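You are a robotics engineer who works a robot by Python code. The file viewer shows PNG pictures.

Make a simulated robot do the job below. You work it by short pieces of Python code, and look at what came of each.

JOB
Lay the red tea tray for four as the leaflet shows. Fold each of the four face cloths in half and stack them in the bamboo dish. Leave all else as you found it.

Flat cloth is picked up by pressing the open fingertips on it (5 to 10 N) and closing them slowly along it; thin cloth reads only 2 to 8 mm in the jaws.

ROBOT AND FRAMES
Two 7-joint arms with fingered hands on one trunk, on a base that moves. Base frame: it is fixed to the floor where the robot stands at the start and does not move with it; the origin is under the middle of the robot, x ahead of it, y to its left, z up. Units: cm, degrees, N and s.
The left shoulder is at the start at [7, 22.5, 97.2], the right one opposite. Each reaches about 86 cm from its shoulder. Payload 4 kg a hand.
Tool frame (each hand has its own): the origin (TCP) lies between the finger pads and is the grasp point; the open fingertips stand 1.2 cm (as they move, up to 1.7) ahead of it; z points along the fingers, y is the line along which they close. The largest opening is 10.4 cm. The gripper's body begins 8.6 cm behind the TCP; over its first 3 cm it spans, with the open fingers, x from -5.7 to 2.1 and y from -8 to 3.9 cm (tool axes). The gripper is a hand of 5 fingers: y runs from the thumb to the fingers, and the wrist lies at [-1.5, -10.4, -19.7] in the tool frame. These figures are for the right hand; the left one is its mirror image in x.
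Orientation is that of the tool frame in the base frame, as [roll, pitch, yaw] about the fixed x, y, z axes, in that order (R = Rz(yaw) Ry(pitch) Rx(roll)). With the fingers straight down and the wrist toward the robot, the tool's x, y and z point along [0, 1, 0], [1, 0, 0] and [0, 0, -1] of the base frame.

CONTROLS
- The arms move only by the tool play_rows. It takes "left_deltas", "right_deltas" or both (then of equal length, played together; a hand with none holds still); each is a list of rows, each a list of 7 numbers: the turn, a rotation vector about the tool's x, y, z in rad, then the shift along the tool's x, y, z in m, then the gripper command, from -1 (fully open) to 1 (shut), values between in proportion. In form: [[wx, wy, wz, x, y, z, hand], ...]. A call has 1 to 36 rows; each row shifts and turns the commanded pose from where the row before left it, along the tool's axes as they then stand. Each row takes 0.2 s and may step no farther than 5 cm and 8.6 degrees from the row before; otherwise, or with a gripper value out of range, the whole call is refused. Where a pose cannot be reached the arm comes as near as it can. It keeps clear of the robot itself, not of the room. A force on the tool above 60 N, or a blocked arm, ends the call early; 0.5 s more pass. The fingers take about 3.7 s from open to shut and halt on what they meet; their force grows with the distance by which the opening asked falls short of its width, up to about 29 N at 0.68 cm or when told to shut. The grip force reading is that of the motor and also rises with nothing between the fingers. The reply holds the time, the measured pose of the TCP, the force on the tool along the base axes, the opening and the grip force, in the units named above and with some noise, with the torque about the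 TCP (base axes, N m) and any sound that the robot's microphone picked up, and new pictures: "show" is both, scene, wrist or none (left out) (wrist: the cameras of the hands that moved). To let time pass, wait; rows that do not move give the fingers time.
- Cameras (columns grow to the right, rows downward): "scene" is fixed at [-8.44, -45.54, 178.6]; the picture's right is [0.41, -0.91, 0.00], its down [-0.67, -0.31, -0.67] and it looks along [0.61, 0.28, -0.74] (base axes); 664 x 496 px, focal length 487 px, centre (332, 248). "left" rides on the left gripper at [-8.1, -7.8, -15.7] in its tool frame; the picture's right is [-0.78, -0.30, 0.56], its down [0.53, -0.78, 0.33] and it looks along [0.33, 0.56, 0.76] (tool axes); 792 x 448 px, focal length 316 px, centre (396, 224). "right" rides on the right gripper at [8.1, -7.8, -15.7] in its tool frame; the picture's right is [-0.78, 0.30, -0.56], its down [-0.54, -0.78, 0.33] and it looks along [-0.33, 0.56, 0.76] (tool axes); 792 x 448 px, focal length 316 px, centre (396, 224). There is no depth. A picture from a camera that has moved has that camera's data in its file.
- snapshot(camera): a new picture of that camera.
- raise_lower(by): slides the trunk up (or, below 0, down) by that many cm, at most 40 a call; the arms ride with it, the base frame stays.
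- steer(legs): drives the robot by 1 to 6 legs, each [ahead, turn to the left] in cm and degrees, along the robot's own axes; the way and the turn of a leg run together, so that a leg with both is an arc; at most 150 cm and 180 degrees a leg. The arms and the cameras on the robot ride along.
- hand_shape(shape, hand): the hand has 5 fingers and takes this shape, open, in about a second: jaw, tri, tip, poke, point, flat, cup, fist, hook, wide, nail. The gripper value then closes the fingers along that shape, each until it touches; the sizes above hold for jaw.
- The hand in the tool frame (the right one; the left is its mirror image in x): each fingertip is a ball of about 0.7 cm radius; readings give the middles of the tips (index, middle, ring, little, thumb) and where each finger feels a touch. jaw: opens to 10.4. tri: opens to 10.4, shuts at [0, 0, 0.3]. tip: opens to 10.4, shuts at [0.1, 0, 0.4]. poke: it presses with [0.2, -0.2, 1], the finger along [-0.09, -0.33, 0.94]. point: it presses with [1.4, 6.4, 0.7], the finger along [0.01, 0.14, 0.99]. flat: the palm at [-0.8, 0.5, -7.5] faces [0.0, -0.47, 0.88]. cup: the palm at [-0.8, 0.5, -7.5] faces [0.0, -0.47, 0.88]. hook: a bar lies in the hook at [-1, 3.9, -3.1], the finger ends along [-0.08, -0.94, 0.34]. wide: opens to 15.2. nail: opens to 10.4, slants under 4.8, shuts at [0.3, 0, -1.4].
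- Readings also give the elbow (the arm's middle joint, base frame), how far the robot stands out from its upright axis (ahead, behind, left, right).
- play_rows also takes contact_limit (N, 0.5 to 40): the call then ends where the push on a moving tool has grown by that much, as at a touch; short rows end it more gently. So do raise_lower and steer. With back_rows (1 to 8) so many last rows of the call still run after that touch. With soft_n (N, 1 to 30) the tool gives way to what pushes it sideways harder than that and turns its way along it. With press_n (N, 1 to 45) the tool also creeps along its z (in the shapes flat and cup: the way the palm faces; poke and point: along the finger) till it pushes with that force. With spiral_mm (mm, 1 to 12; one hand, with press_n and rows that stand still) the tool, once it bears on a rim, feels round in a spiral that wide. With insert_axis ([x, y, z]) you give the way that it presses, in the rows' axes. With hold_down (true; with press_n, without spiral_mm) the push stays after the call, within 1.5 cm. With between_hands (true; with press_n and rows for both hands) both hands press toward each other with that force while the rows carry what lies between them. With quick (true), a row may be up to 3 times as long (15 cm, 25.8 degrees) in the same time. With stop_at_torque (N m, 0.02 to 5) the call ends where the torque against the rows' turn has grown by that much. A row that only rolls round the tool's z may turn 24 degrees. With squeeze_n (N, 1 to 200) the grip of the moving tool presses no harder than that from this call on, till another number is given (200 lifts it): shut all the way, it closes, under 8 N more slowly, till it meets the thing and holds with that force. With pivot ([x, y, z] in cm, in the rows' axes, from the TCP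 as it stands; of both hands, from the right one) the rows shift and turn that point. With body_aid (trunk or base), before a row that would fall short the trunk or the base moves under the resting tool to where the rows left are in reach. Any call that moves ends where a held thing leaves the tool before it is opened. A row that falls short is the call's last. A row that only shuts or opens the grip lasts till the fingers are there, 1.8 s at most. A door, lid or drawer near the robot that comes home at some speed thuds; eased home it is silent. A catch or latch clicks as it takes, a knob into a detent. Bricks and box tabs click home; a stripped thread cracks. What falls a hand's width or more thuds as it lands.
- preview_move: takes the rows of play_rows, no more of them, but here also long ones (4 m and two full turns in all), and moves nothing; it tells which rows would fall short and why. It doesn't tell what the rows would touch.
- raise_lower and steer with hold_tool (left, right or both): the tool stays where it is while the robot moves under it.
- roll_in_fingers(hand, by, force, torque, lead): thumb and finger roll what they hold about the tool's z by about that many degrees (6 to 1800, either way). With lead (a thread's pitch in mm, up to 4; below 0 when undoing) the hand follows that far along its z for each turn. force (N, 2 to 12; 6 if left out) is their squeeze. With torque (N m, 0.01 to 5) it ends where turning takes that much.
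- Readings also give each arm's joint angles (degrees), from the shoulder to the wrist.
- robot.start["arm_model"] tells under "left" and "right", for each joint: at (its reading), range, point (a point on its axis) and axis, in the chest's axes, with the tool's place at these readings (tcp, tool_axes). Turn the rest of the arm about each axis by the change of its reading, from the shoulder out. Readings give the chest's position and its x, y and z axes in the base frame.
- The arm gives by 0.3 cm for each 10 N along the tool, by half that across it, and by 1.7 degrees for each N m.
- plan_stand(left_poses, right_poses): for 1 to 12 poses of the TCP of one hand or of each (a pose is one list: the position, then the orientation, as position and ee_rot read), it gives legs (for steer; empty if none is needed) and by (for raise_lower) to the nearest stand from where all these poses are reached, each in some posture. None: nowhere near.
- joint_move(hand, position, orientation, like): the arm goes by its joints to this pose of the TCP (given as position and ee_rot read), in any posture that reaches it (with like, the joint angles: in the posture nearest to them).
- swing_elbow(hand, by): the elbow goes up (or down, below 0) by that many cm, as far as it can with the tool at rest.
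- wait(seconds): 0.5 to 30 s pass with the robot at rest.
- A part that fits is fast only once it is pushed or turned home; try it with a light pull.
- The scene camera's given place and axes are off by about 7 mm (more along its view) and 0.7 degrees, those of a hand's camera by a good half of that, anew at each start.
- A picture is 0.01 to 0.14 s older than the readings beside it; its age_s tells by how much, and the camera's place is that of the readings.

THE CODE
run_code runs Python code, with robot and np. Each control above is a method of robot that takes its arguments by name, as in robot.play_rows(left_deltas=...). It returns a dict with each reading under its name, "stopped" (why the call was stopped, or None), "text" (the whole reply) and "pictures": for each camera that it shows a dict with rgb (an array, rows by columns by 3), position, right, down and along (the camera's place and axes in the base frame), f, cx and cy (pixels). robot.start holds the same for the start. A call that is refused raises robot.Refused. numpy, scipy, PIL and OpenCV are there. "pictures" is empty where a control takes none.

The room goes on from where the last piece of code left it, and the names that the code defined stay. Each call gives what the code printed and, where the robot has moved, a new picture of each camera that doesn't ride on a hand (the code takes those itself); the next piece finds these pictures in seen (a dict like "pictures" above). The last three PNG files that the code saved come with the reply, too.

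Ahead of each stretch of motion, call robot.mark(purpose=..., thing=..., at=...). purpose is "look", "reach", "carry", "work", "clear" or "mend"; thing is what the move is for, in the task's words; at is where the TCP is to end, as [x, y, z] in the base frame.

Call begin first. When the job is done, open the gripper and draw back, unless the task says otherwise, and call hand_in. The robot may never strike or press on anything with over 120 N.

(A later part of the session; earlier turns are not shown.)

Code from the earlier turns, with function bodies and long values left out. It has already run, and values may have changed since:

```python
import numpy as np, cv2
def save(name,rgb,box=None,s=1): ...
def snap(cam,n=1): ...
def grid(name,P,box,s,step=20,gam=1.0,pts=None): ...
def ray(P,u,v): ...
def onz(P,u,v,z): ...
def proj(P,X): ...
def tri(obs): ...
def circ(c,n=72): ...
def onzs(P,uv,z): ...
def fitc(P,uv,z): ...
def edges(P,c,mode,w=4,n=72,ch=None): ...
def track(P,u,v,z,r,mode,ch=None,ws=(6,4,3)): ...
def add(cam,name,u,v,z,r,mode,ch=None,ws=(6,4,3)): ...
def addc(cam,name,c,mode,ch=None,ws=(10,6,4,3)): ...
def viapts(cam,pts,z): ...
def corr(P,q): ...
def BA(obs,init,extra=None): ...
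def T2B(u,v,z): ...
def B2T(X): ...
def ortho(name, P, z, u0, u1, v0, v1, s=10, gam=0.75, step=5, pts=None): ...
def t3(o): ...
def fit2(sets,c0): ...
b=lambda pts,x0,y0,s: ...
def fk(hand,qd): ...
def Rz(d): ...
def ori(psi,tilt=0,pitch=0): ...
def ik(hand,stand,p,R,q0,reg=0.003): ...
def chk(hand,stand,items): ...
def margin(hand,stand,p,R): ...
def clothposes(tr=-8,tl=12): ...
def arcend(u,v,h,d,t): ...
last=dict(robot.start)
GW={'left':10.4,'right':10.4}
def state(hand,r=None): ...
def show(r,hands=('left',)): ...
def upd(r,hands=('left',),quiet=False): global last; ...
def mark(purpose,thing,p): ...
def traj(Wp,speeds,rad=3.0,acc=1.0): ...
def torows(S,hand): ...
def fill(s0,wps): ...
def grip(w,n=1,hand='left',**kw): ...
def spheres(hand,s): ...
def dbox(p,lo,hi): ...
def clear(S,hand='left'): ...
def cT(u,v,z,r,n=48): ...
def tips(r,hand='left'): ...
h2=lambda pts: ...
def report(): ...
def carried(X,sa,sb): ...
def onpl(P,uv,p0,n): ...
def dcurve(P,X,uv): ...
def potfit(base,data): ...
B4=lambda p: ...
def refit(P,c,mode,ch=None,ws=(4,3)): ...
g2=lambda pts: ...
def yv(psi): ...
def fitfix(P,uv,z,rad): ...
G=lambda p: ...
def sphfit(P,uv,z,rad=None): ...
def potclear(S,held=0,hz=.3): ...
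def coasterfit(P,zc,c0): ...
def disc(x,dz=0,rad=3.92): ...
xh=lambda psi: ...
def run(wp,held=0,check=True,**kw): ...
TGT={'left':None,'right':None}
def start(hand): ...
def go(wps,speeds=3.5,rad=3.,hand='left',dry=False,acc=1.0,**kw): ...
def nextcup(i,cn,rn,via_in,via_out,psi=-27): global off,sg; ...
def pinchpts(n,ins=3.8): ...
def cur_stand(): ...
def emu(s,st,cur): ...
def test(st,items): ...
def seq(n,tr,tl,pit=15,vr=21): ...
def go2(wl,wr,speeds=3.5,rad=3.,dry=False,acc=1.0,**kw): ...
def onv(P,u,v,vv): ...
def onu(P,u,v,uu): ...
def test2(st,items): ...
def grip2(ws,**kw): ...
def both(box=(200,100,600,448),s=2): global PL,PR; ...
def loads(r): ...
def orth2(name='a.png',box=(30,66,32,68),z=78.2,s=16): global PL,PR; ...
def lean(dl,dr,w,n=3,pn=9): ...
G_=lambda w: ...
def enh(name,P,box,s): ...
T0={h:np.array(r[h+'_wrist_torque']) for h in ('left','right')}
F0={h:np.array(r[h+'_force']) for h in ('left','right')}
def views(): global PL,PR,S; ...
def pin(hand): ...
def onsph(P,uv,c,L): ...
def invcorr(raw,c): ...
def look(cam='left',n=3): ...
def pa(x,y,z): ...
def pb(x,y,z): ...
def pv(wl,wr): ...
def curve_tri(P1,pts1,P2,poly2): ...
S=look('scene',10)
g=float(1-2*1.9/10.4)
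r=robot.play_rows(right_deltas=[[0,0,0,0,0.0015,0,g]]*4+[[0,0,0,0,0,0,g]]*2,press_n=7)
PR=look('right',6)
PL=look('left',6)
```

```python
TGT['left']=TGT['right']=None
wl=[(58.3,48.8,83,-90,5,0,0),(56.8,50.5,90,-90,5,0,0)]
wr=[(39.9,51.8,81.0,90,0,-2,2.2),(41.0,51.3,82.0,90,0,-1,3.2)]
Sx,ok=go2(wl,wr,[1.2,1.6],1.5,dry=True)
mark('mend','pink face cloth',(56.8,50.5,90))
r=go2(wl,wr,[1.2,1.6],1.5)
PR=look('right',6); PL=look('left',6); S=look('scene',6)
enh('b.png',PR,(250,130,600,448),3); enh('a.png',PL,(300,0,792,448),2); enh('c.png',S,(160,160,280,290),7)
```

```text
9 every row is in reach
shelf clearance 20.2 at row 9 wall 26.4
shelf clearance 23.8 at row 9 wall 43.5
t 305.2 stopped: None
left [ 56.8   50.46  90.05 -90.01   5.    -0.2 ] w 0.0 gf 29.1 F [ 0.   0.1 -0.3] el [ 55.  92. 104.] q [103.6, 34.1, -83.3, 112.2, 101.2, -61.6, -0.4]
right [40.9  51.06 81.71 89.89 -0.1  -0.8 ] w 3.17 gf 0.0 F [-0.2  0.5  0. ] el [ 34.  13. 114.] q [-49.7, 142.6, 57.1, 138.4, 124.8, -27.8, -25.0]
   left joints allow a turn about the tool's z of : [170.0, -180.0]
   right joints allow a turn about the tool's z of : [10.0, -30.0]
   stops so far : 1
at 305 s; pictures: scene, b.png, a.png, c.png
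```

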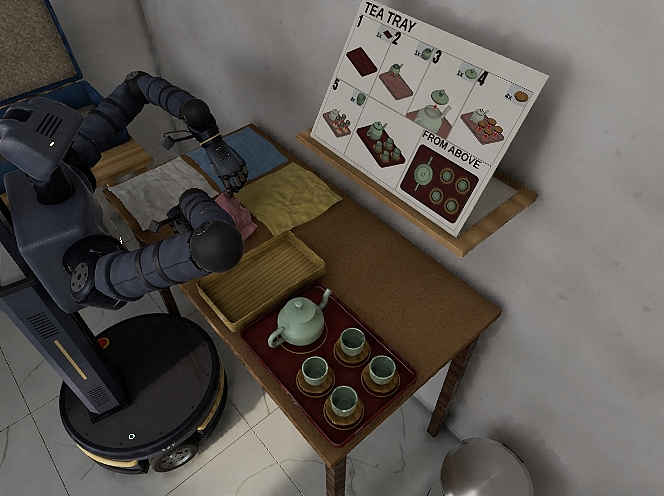

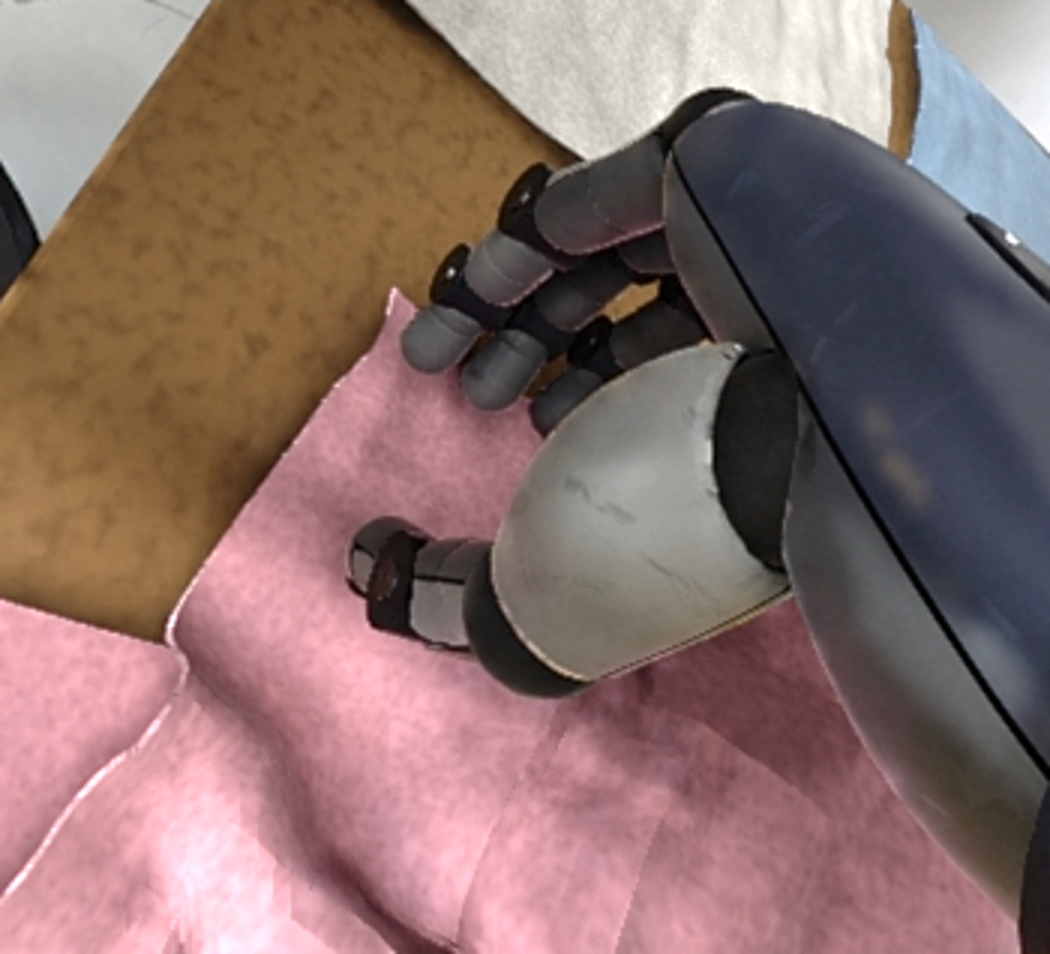

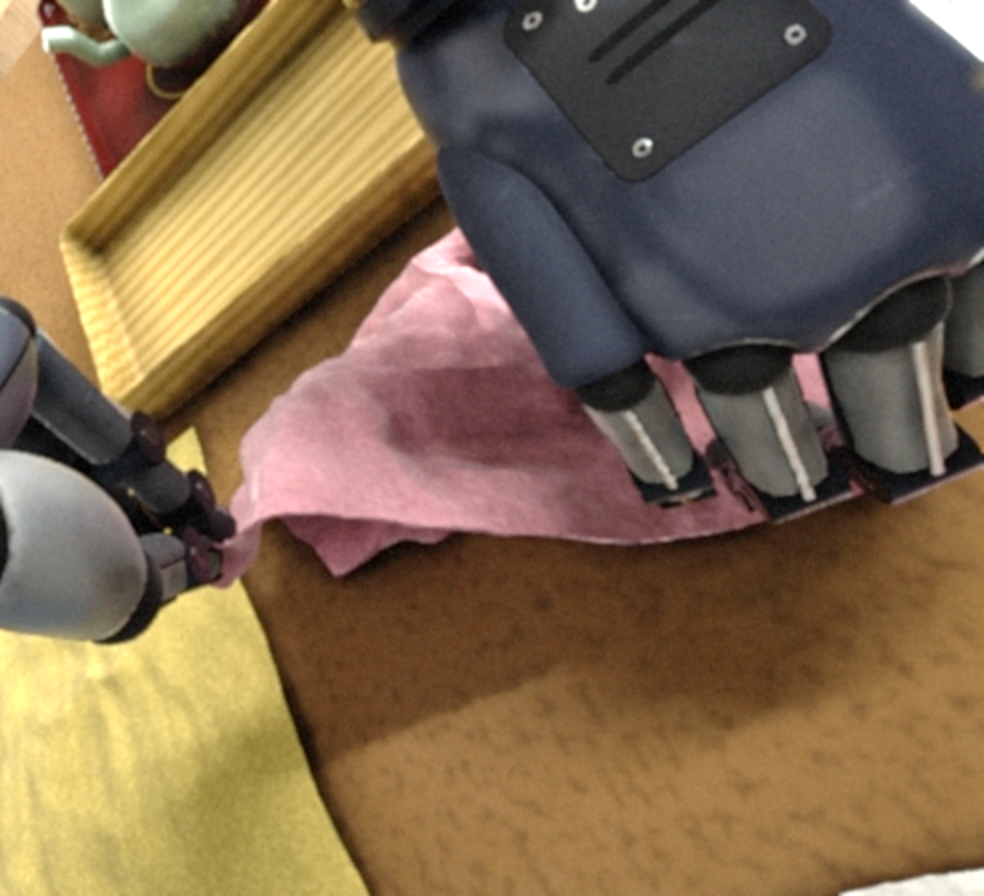

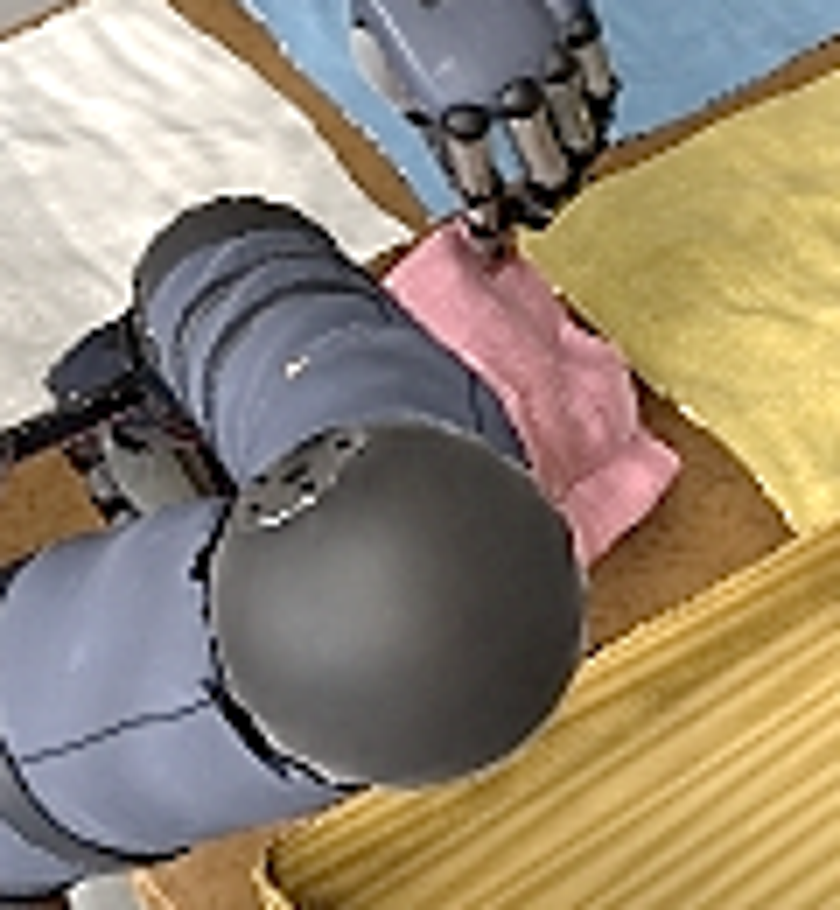

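```python
for z in (78.5,79,79.5,80,81,82):
    print(z,'R:',[B2T(onz(PR,250+x/3,130+y/3,z)).round(1).tolist() for x,y in ((393,290),(415,312),(455,368),(530,398))],'L:',[B2T(onz(PL,300+x/2,y/2,z)).round(1).tolist() for x,y in ((860,495),(770,520),(640,545))])
enh('a.png',PL,(600,180,792,300),6); enh('b.png',PR,(360,200,460,300),10)
print(tips('right') if 'tips' in globals() else '')
```

```text
78.5 R: [[40.2, 55.9, 78.5], [41.0, 55.7, 78.5], [42.6, 54.9, 78.5], [45.0, 55.4, 78.5]] L: [[41.6, 55.3, 78.5], [43.7, 54.9, 78.5], [47.0, 53.9, 78.5]]
79 R: [[40.0, 55.5, 79.0], [40.8, 55.3, 79.0], [42.4, 54.6, 79.0], [44.7, 55.1, 79.0]] L: [[41.7, 55.4, 79.0], [43.8, 55.0, 79.0], [47.0, 54.0, 79.0]]
79.5 R: [[39.9, 55.2, 79.5], [40.6, 55.0, 79.5], [42.1, 54.3, 79.5], [44.4, 54.7, 79.5]] L: [[41.8, 55.5, 79.5], [43.8, 55.1, 79.5], [47.0, 54.1, 79.5]]
80 R: [[39.7, 54.8, 80.0], [40.4, 54.7, 80.0], [41.9, 53.9, 80.0], [44.1, 54.4, 80.0]] L: [[41.9, 55.5, 80.0], [43.9, 55.1, 80.0], [47.0, 54.2, 80.0]]
81 R: [[39.3, 54.1, 81.0], [40.0, 54.0, 81.0], [41.3, 53.3, 81.0], [43.4, 53.7, 81.0]] L: [[42.2, 55.7, 81.0], [44.1, 55.3, 81.0], [47.1, 54.3, 81.0]]
82 R: [[38.9, 53.5, 82.0], [39.5, 53.3, 82.0], [40.8, 52.7, 82.0], [42.8, 53.1, 82.0]] L: [[42.4, 55.8, 82.0], [44.2, 55.4, 82.0], [47.1, 54.5, 82.0]]
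Traceback (most recent call last):
  File "code127", line 4, in <module>
    print(tips('right') if 'tips' in globals() else '')
          ~~~~^^^^^^^^^
  File "code16", line 8, in tips
    s=state(hand,r); return np.array([T2B(*(s[:3]+ori(*s[3:6])@np.array(t))) for t in r[hand+'_fingertips']])
  File "code14", line 6, in state
    R=TB.T@Rot.from_euler('xyz',r[hand+'_ee_rot'],degrees=True).as_matrix()
                                ~^^^^^^^^^^^^^^^^
TypeError: string indices must be integers, not 'str'
at 305 s; pictures: a.png, b.png
```

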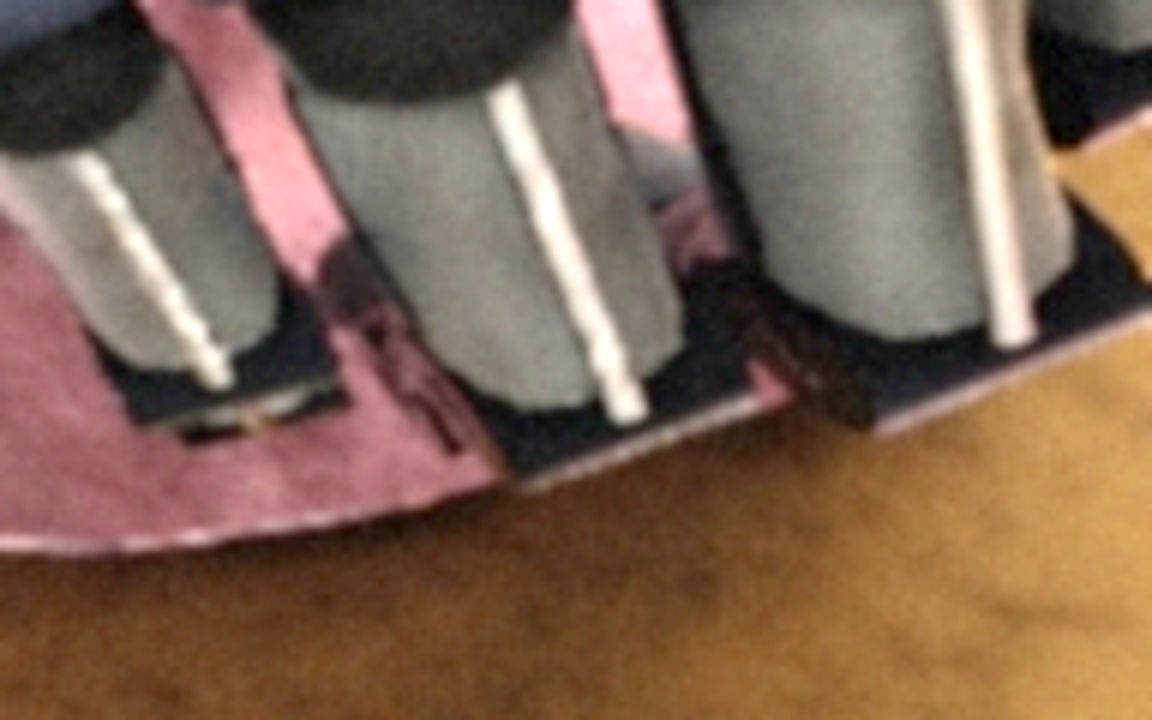

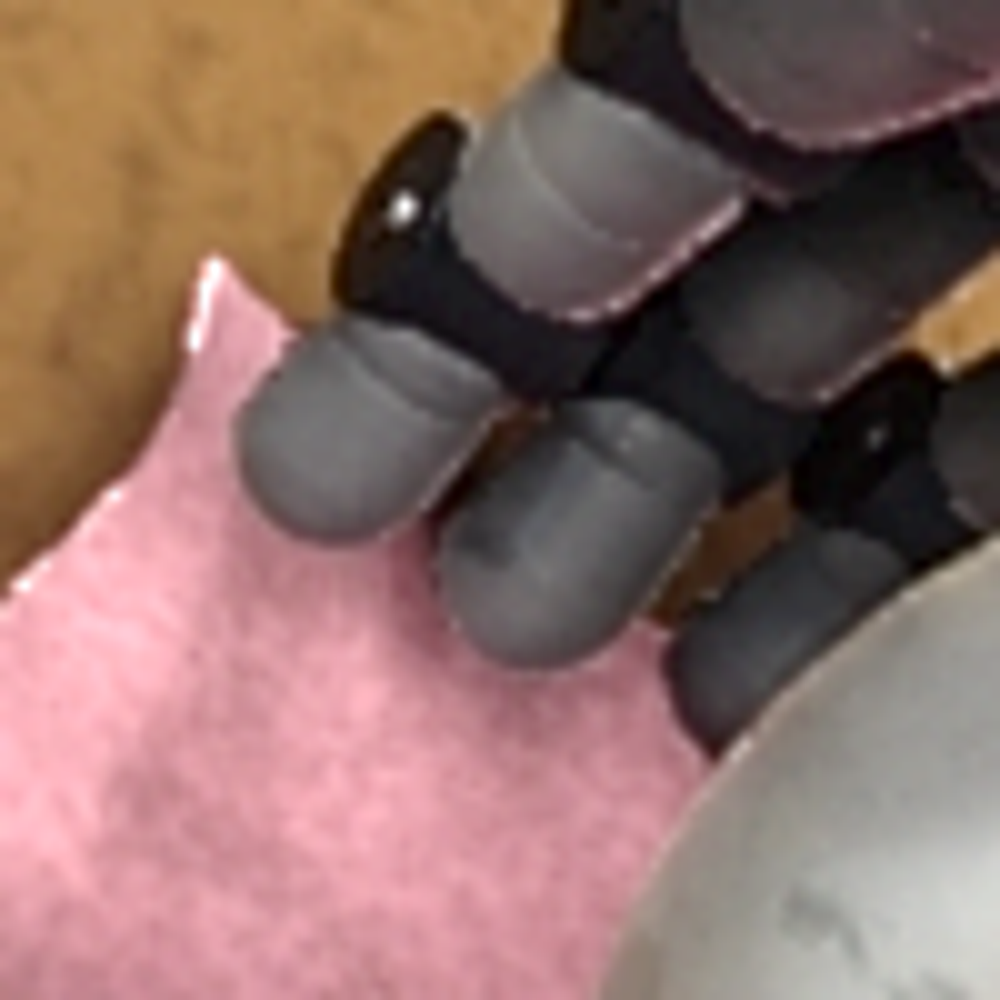

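```python
wr=[(42.3,51.0,81.6,81,0,-1,5.3),(42.3,51.0,79.45,81,0,-1.0,5.3)]
Sx=traj(fill(start('right'),wr),[.8,.8],.8,1.0); t=robot.preview_move(right_deltas=torows(Sx,'right'))['text']; print(t)
if t.startswith('every'):
    mark('mend','pink face cloth',(42.3,51,79.2))
    r=go(wr,[.8,.8],.8,hand='right')
    F0['right']=np.array(r['right_force']); T0['right']=np.array(r['right_wrist_torque'])
    r=grip(5.3,3,'right',press_n=8); TGT['right']=None
    loads(r)
    PR=look('right',5); enh('b.png',PR,(250,130,520,400),4); PL=look('left',4); orth2('c.png',(33,55,40,60),78.2,32)
```

```text
every row is in reach
right fingertips at the last pose, as now bent (base frame): [[60.3, 30.9, 78.9], [61.7, 30.0, 78.9], [63.2, 29.1, 79.2], [64.5, 28.4, 80.5], [58.3, 26.8, 78.9]]
t 307.6 stopped: None
right [42.22 50.86 79.31 81.19  0.1  -0.7 ] w 5.17 gf 0.1 F [-1.1  0.   3. ] el [ 35.  14. 115.] q [-49.3, 145.1, 51.1, 139.5, 108.6, -20.6, -6.1]
   right joints allow a turn about the tool's z of : [0.0, -40.0]
   stops so far : 1
t 308.5 stopped: None
right [42.23 50.94 79.24 81.19 -0.1  -0.4 ] w 5.27 gf 0.0 F [-0.9 -0.3 10.3] el [ 35.  15. 115.] q [-49.1, 145.8, 50.9, 139.4, 108.2, -20.3, -5.6]
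   left_mean force : [-0.3, -0.39, -0.32]
   right_mean force : [-0.49, 0.17, 6.84]
   right joints allow a turn about the tool's z of : [0.0, -40.0]
   stops so far : 1
left dF tool [ 0.5  0.  -0.5] dT tool [ 0.19 -0.08 -0.09] tips [[0.26, 0.48], [-0.37, 0.22], [-0.44, 0.19]]
right dF tool [-0.3 -0.2 -7.3] dT tool [ 0.23  0.08 -0.01] tips [[3.27, 0.4], [3.28, 0.33], [-3.47, 0.3]]
at 309 s; pictures: scene, b.png, c.png
```

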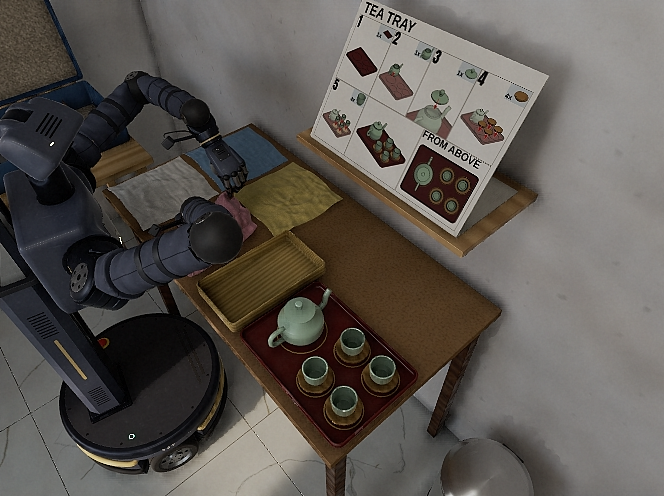

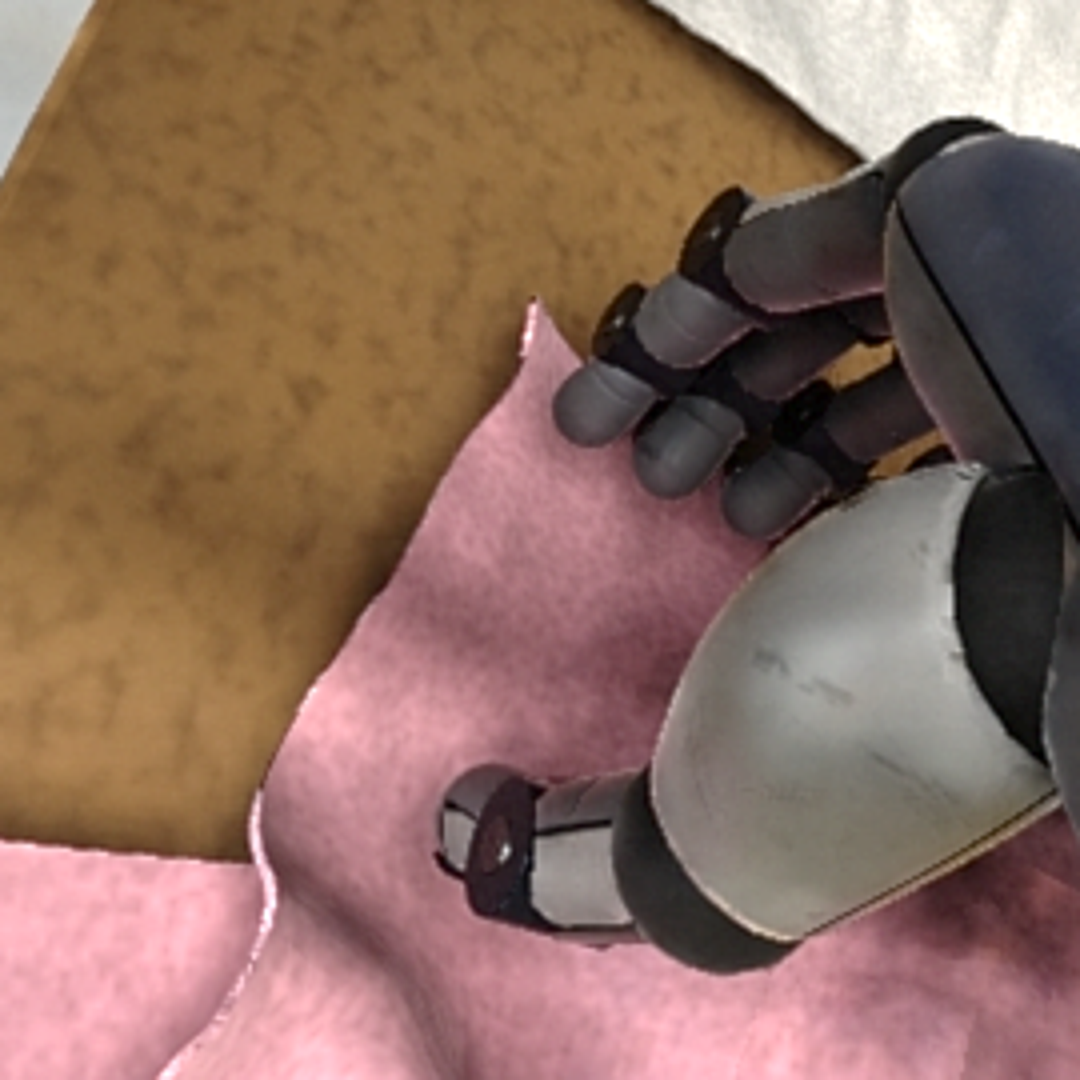

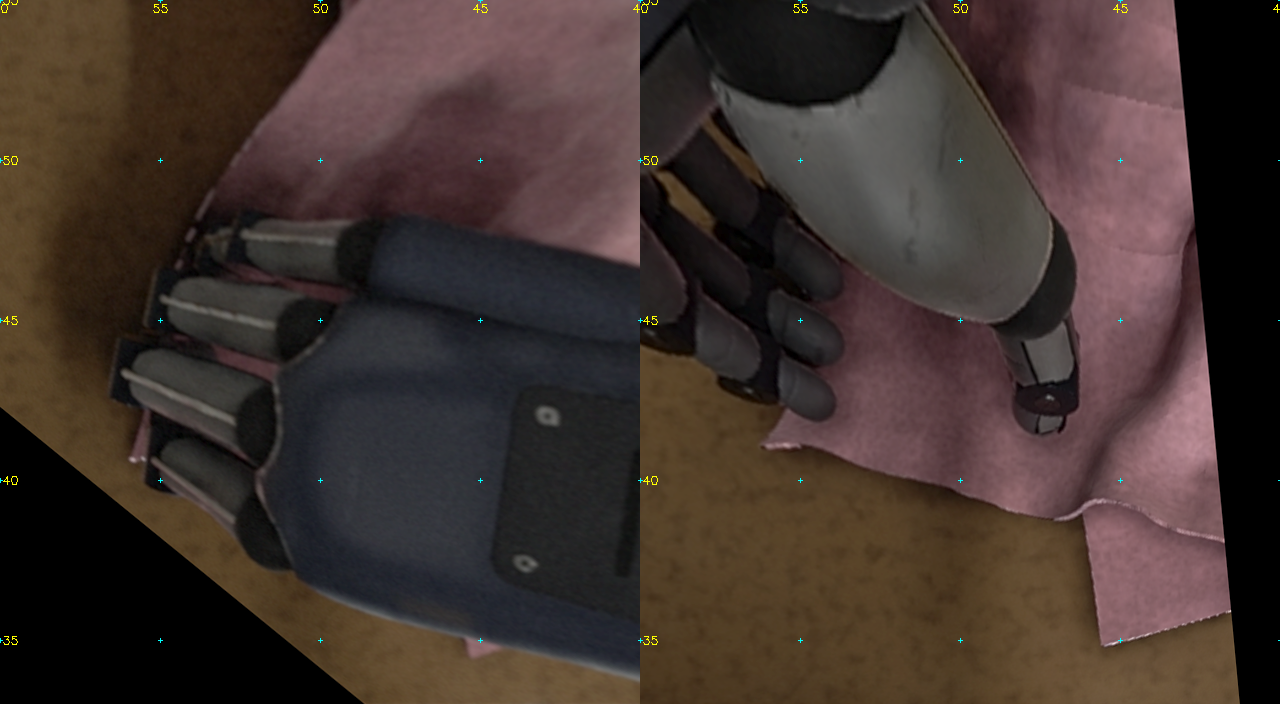

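```python
r=grip(0,1,'right',press_n=8); TGT['right']=None
print(last['right_fingertips'])
PR=look('right',5); enh('b.png',PR,(250,130,520,400),4)
```

```text
t 311.5 stopped: None
right [42.29 50.94 79.23 81.19 -0.1  -0.8 ] w 0.18 gf 28.8 F [-0.5 -0.  10.7] el [ 35.  14. 115.] q [-49.3, 145.3, 50.8, 139.5, 108.1, -20.1, -5.8]
   right joints allow a turn about the tool's z of : [0.0, -40.0]
   stops so far : 1
[[0.67, 0.35, 0.31], [-1.06, -0.23, 0.13], [-2.77, -0.13, 0.0], [-4.15, 0.14, -1.24], [0.16, -0.68, -0.09]]
at 312 s; pictures: scene, b.png
```

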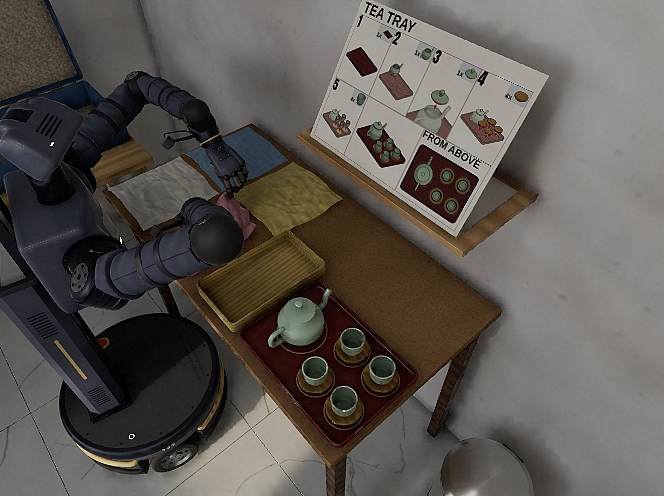

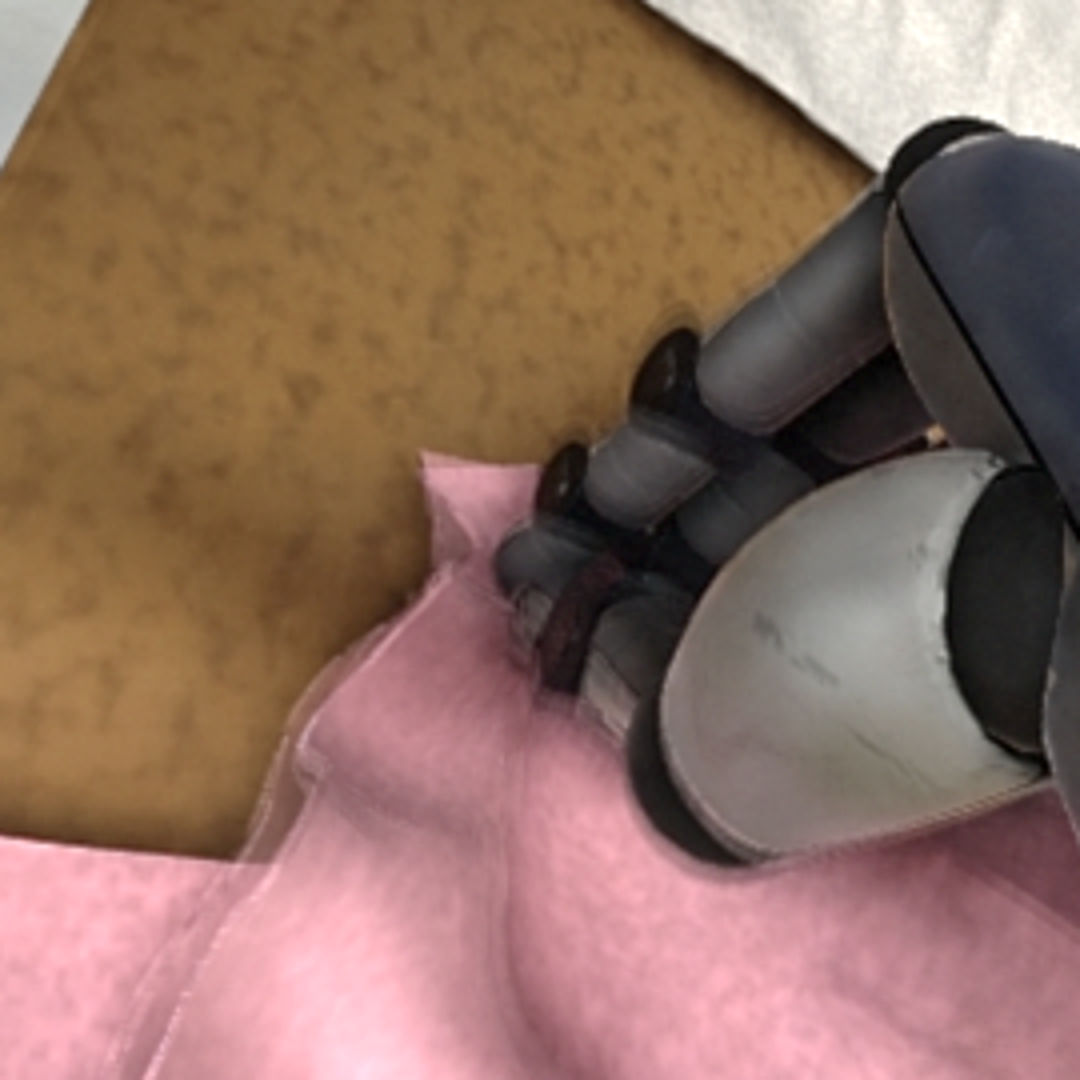

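```python
r=robot.wait(seconds=0.5); upd(r,('left','right')); print(r['right_fingertips'])
PR=look('right',5); enh('b.png',PR,(280,180,460,400),5); PL=look('left',4); enh('a.png',PL,(450,60,792,330),3)
```

```text
t 312.6 stopped: None
left [ 56.8   50.46  90.   -90.01   5.    -0.1 ] w 0.0 gf 29.5 F [ 0.2 -0.8 -0.8] el [ 55.  92. 104.] q [103.6, 34.1, -83.3, 112.2, 101.2, -61.7, -0.4]
right [42.37 50.92 79.19 81.19 -0.1  -0.9 ] w 0.0 gf 28.8 F [ 1.7 -1.4  8.4] el [ 35.  14. 115.] q [-49.3, 145.4, 50.7, 139.4, 107.9, -20.0, -5.9]
   left_mean force : [-0.11, -0.79, -0.76]
   right_mean force : [1.05, -2.0, 8.42]
   stops so far : 1
[[0.68, 0.13, 0.42], [-1.11, -0.33, 0.24], [-2.77, -0.13, 0.0], [-4.15, 0.14, -1.24], [0.11, -0.19, -0.21]]
at 313 s; pictures: scene, b.png, a.png
```

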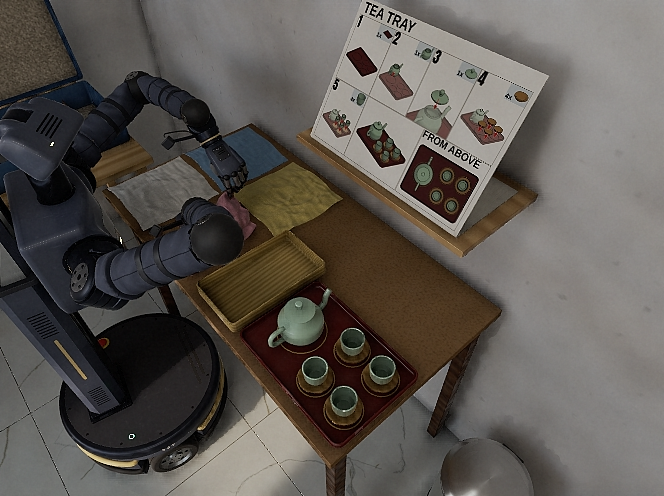

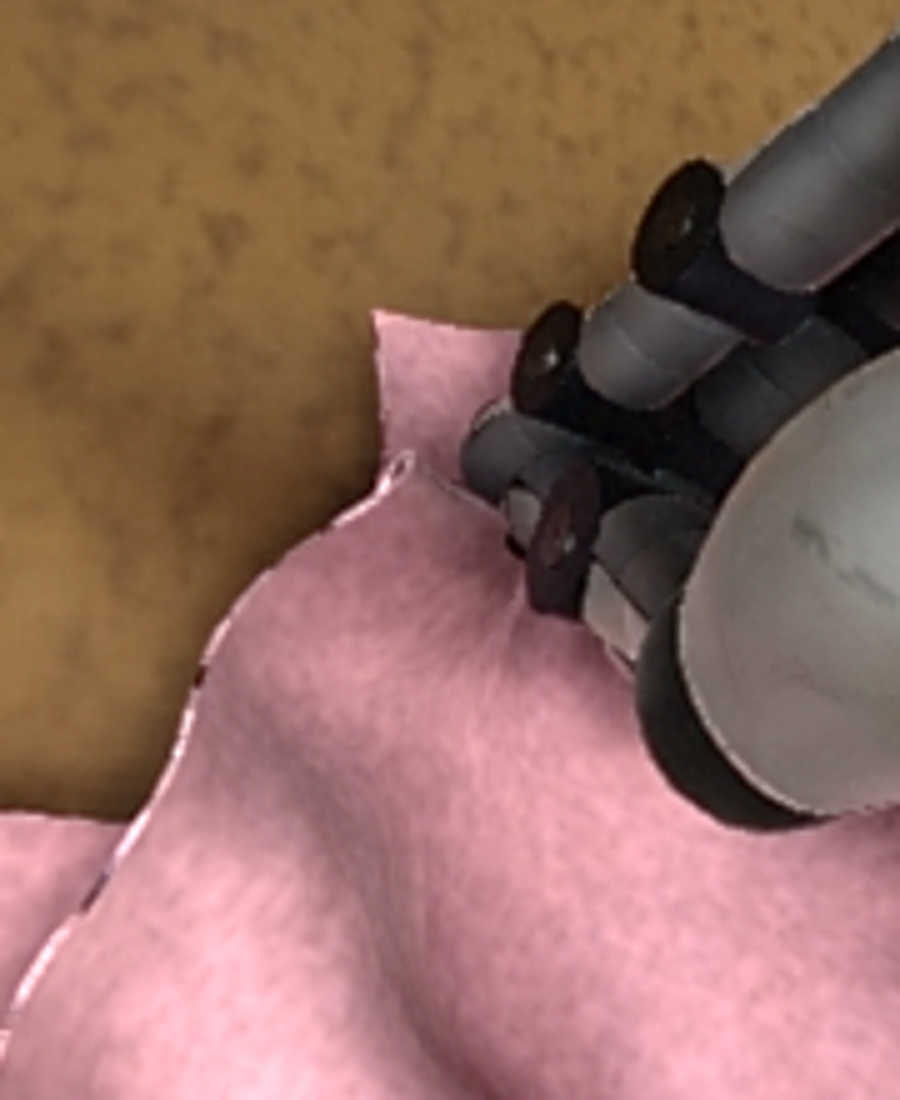

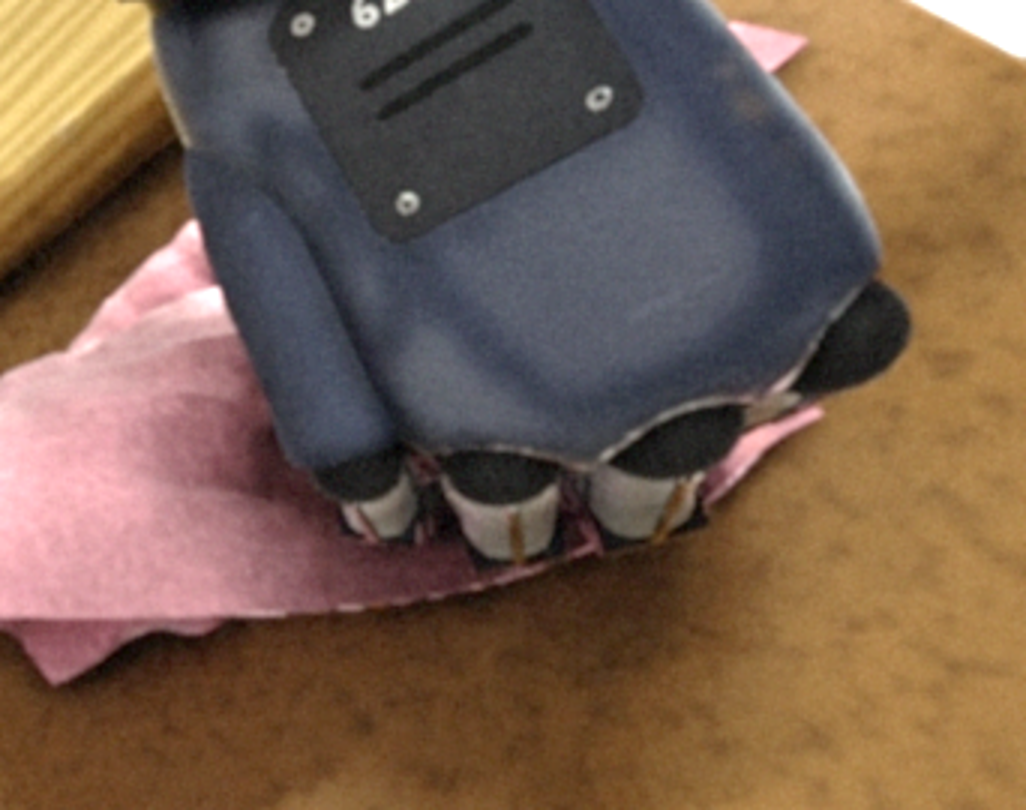

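```python
mark('mend','pink face cloth',(40.5,50,84))
r=go([(41.8,50.6,81.2,82,0,-1,0),(40.5,50,84,85,0,-1,0)],[1.0,1.3],1.5,hand='right')
print(r['right_fingertips'])
PR=look('right',5); enh('b.png',PR,(230,150,500,448),3.5); PL=look('left',4); enh('a.png',PL,(350,0,792,400),2.4)
```

```text
t 314.1 stopped: None
right [40.32 49.97 83.75 84.69  0.2  -0.9 ] w 0.0 gf 29.1 F [-0.5 -0.6 -0.8] el [ 32.  11. 114.] q [-48.2, 137.1, 60.9, 140.9, 121.6, -32.0, -16.0]
   right joints allow a turn about the tool's z of : [10.0, -50.0]
   stops so far : 1
[[0.68, 0.13, 0.42], [-1.11, -0.33, 0.24], [-2.77, -0.13, 0.0], [-4.15, 0.14, -1.24], [0.11, -0.19, -0.21]]
at 314 s; pictures: scene, b.png, a.png
```

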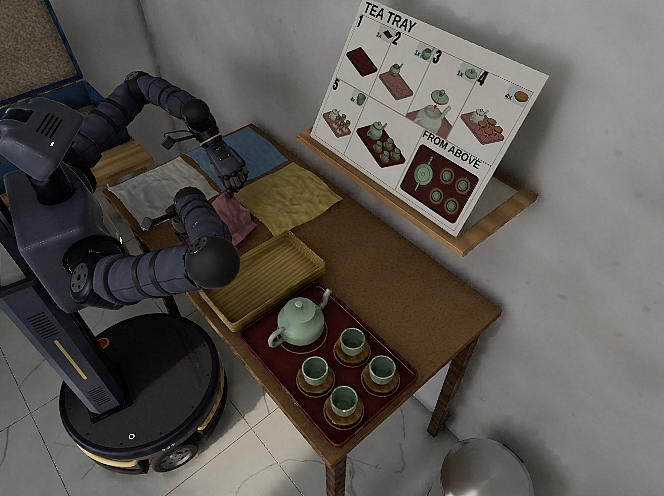

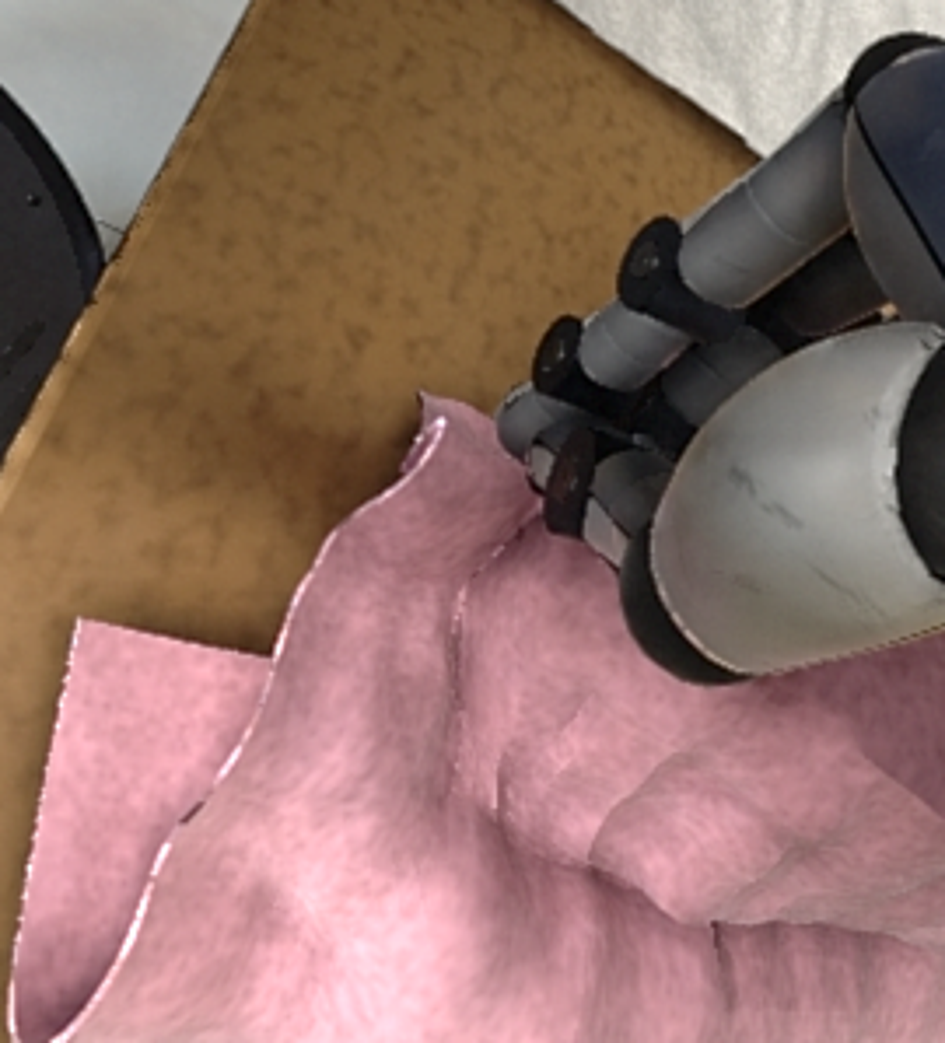

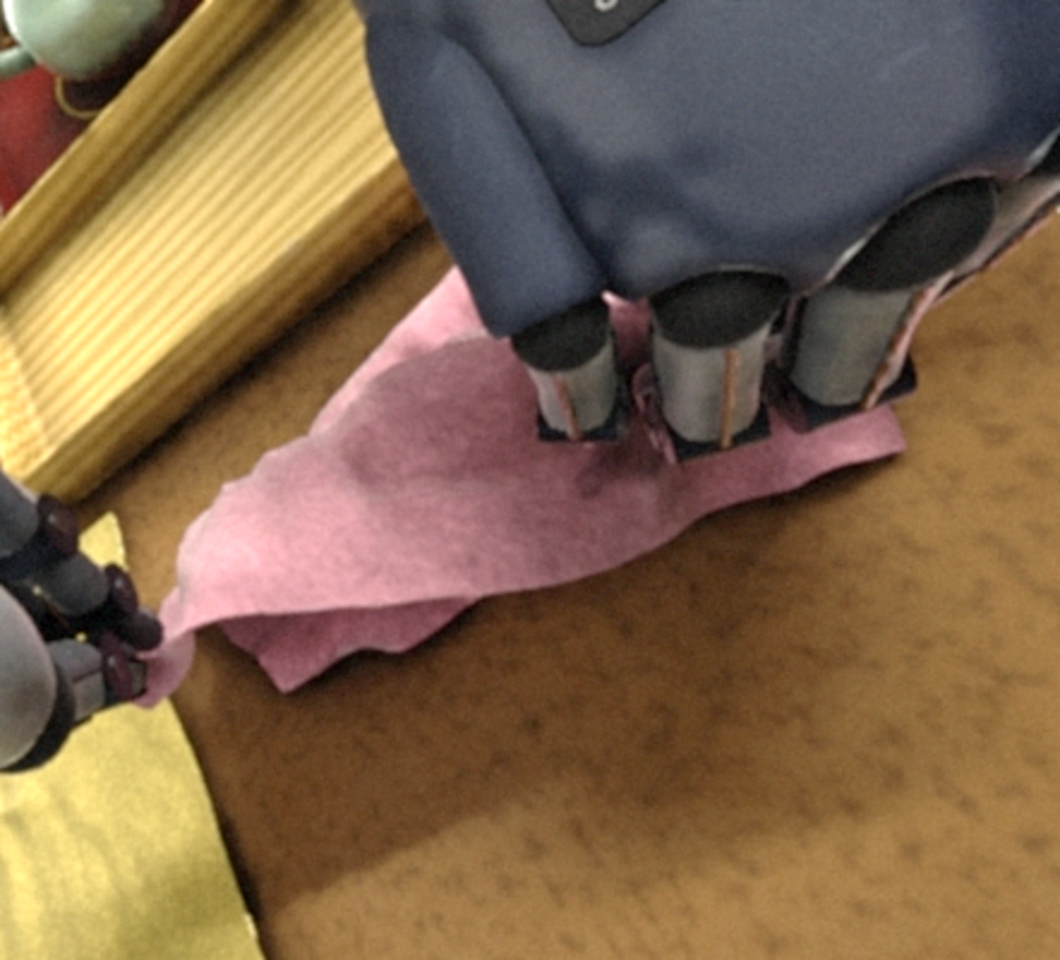

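```python
wl=[(58.2,48.5,94,-90,7,0,0),(59.3,44,103,-90,9,0,0)]
wr=[(39.6,48,90.5,90,0,0,0),(39.5,44,100,90,0,0,0)]
Sx,ok=go2(wl,wr,[2.2,2.2],4,dry=True)
pv(wl+[(59.5,33,101,-90,9,0,0),(59.5,20,91,-90,9,-10,0),(59.5,32,82,-90,9,-5,0)],wr+[(39.5,33,98,90,0,0,0),(39.5,20,88,90,0,5,0),(39.5,29,82,90,0,5,0)])
if ok:
    mark('carry','pink face cloth',(39.5,44,100))
    r=go2(wl,wr,[2.2,2.2],4)
    PR=look('right',5); PL=look('left',5); S=look('scene',6)
    enh('b.png',PR,(150,100,650,448),2.2); enh('a.png',PL,(250,0,792,448),2); enh('c.png',S,(140,130,320,330),5)
```

```text
10 every row is in reach
shelf clearance 6.9 at row 10 wall 26.0
shelf clearance 21.8 at row 10 wall 43.6
every row is in reach
t 316.5 stopped: None
left [ 59.22  43.93 102.98 -90.01   8.7   -0.  ] w 0.0 gf 29.2 F [-2.5 -1.2 -3.4] el [ 55.  83. 111.] q [114.6, 18.4, -77.0, 88.3, 108.6, -72.7, -5.7]
right [39.52 43.95 99.85 90.09  0.2  -0.1 ] w 0.0 gf 28.3 F [ 1.3  0.3 -0.8] el [ 25.   8. 113.] q [-38.9, 124.9, 79.3, 125.3, 150.8, -67.0, -31.9]
   left joints allow a turn about the tool's z of : [80.0, -140.0]
   right joints allow a turn about the tool's z of : [110.0, -70.0]
   stops so far : 1
at 319 s; pictures: scene, b.png, a.png, c.png
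```

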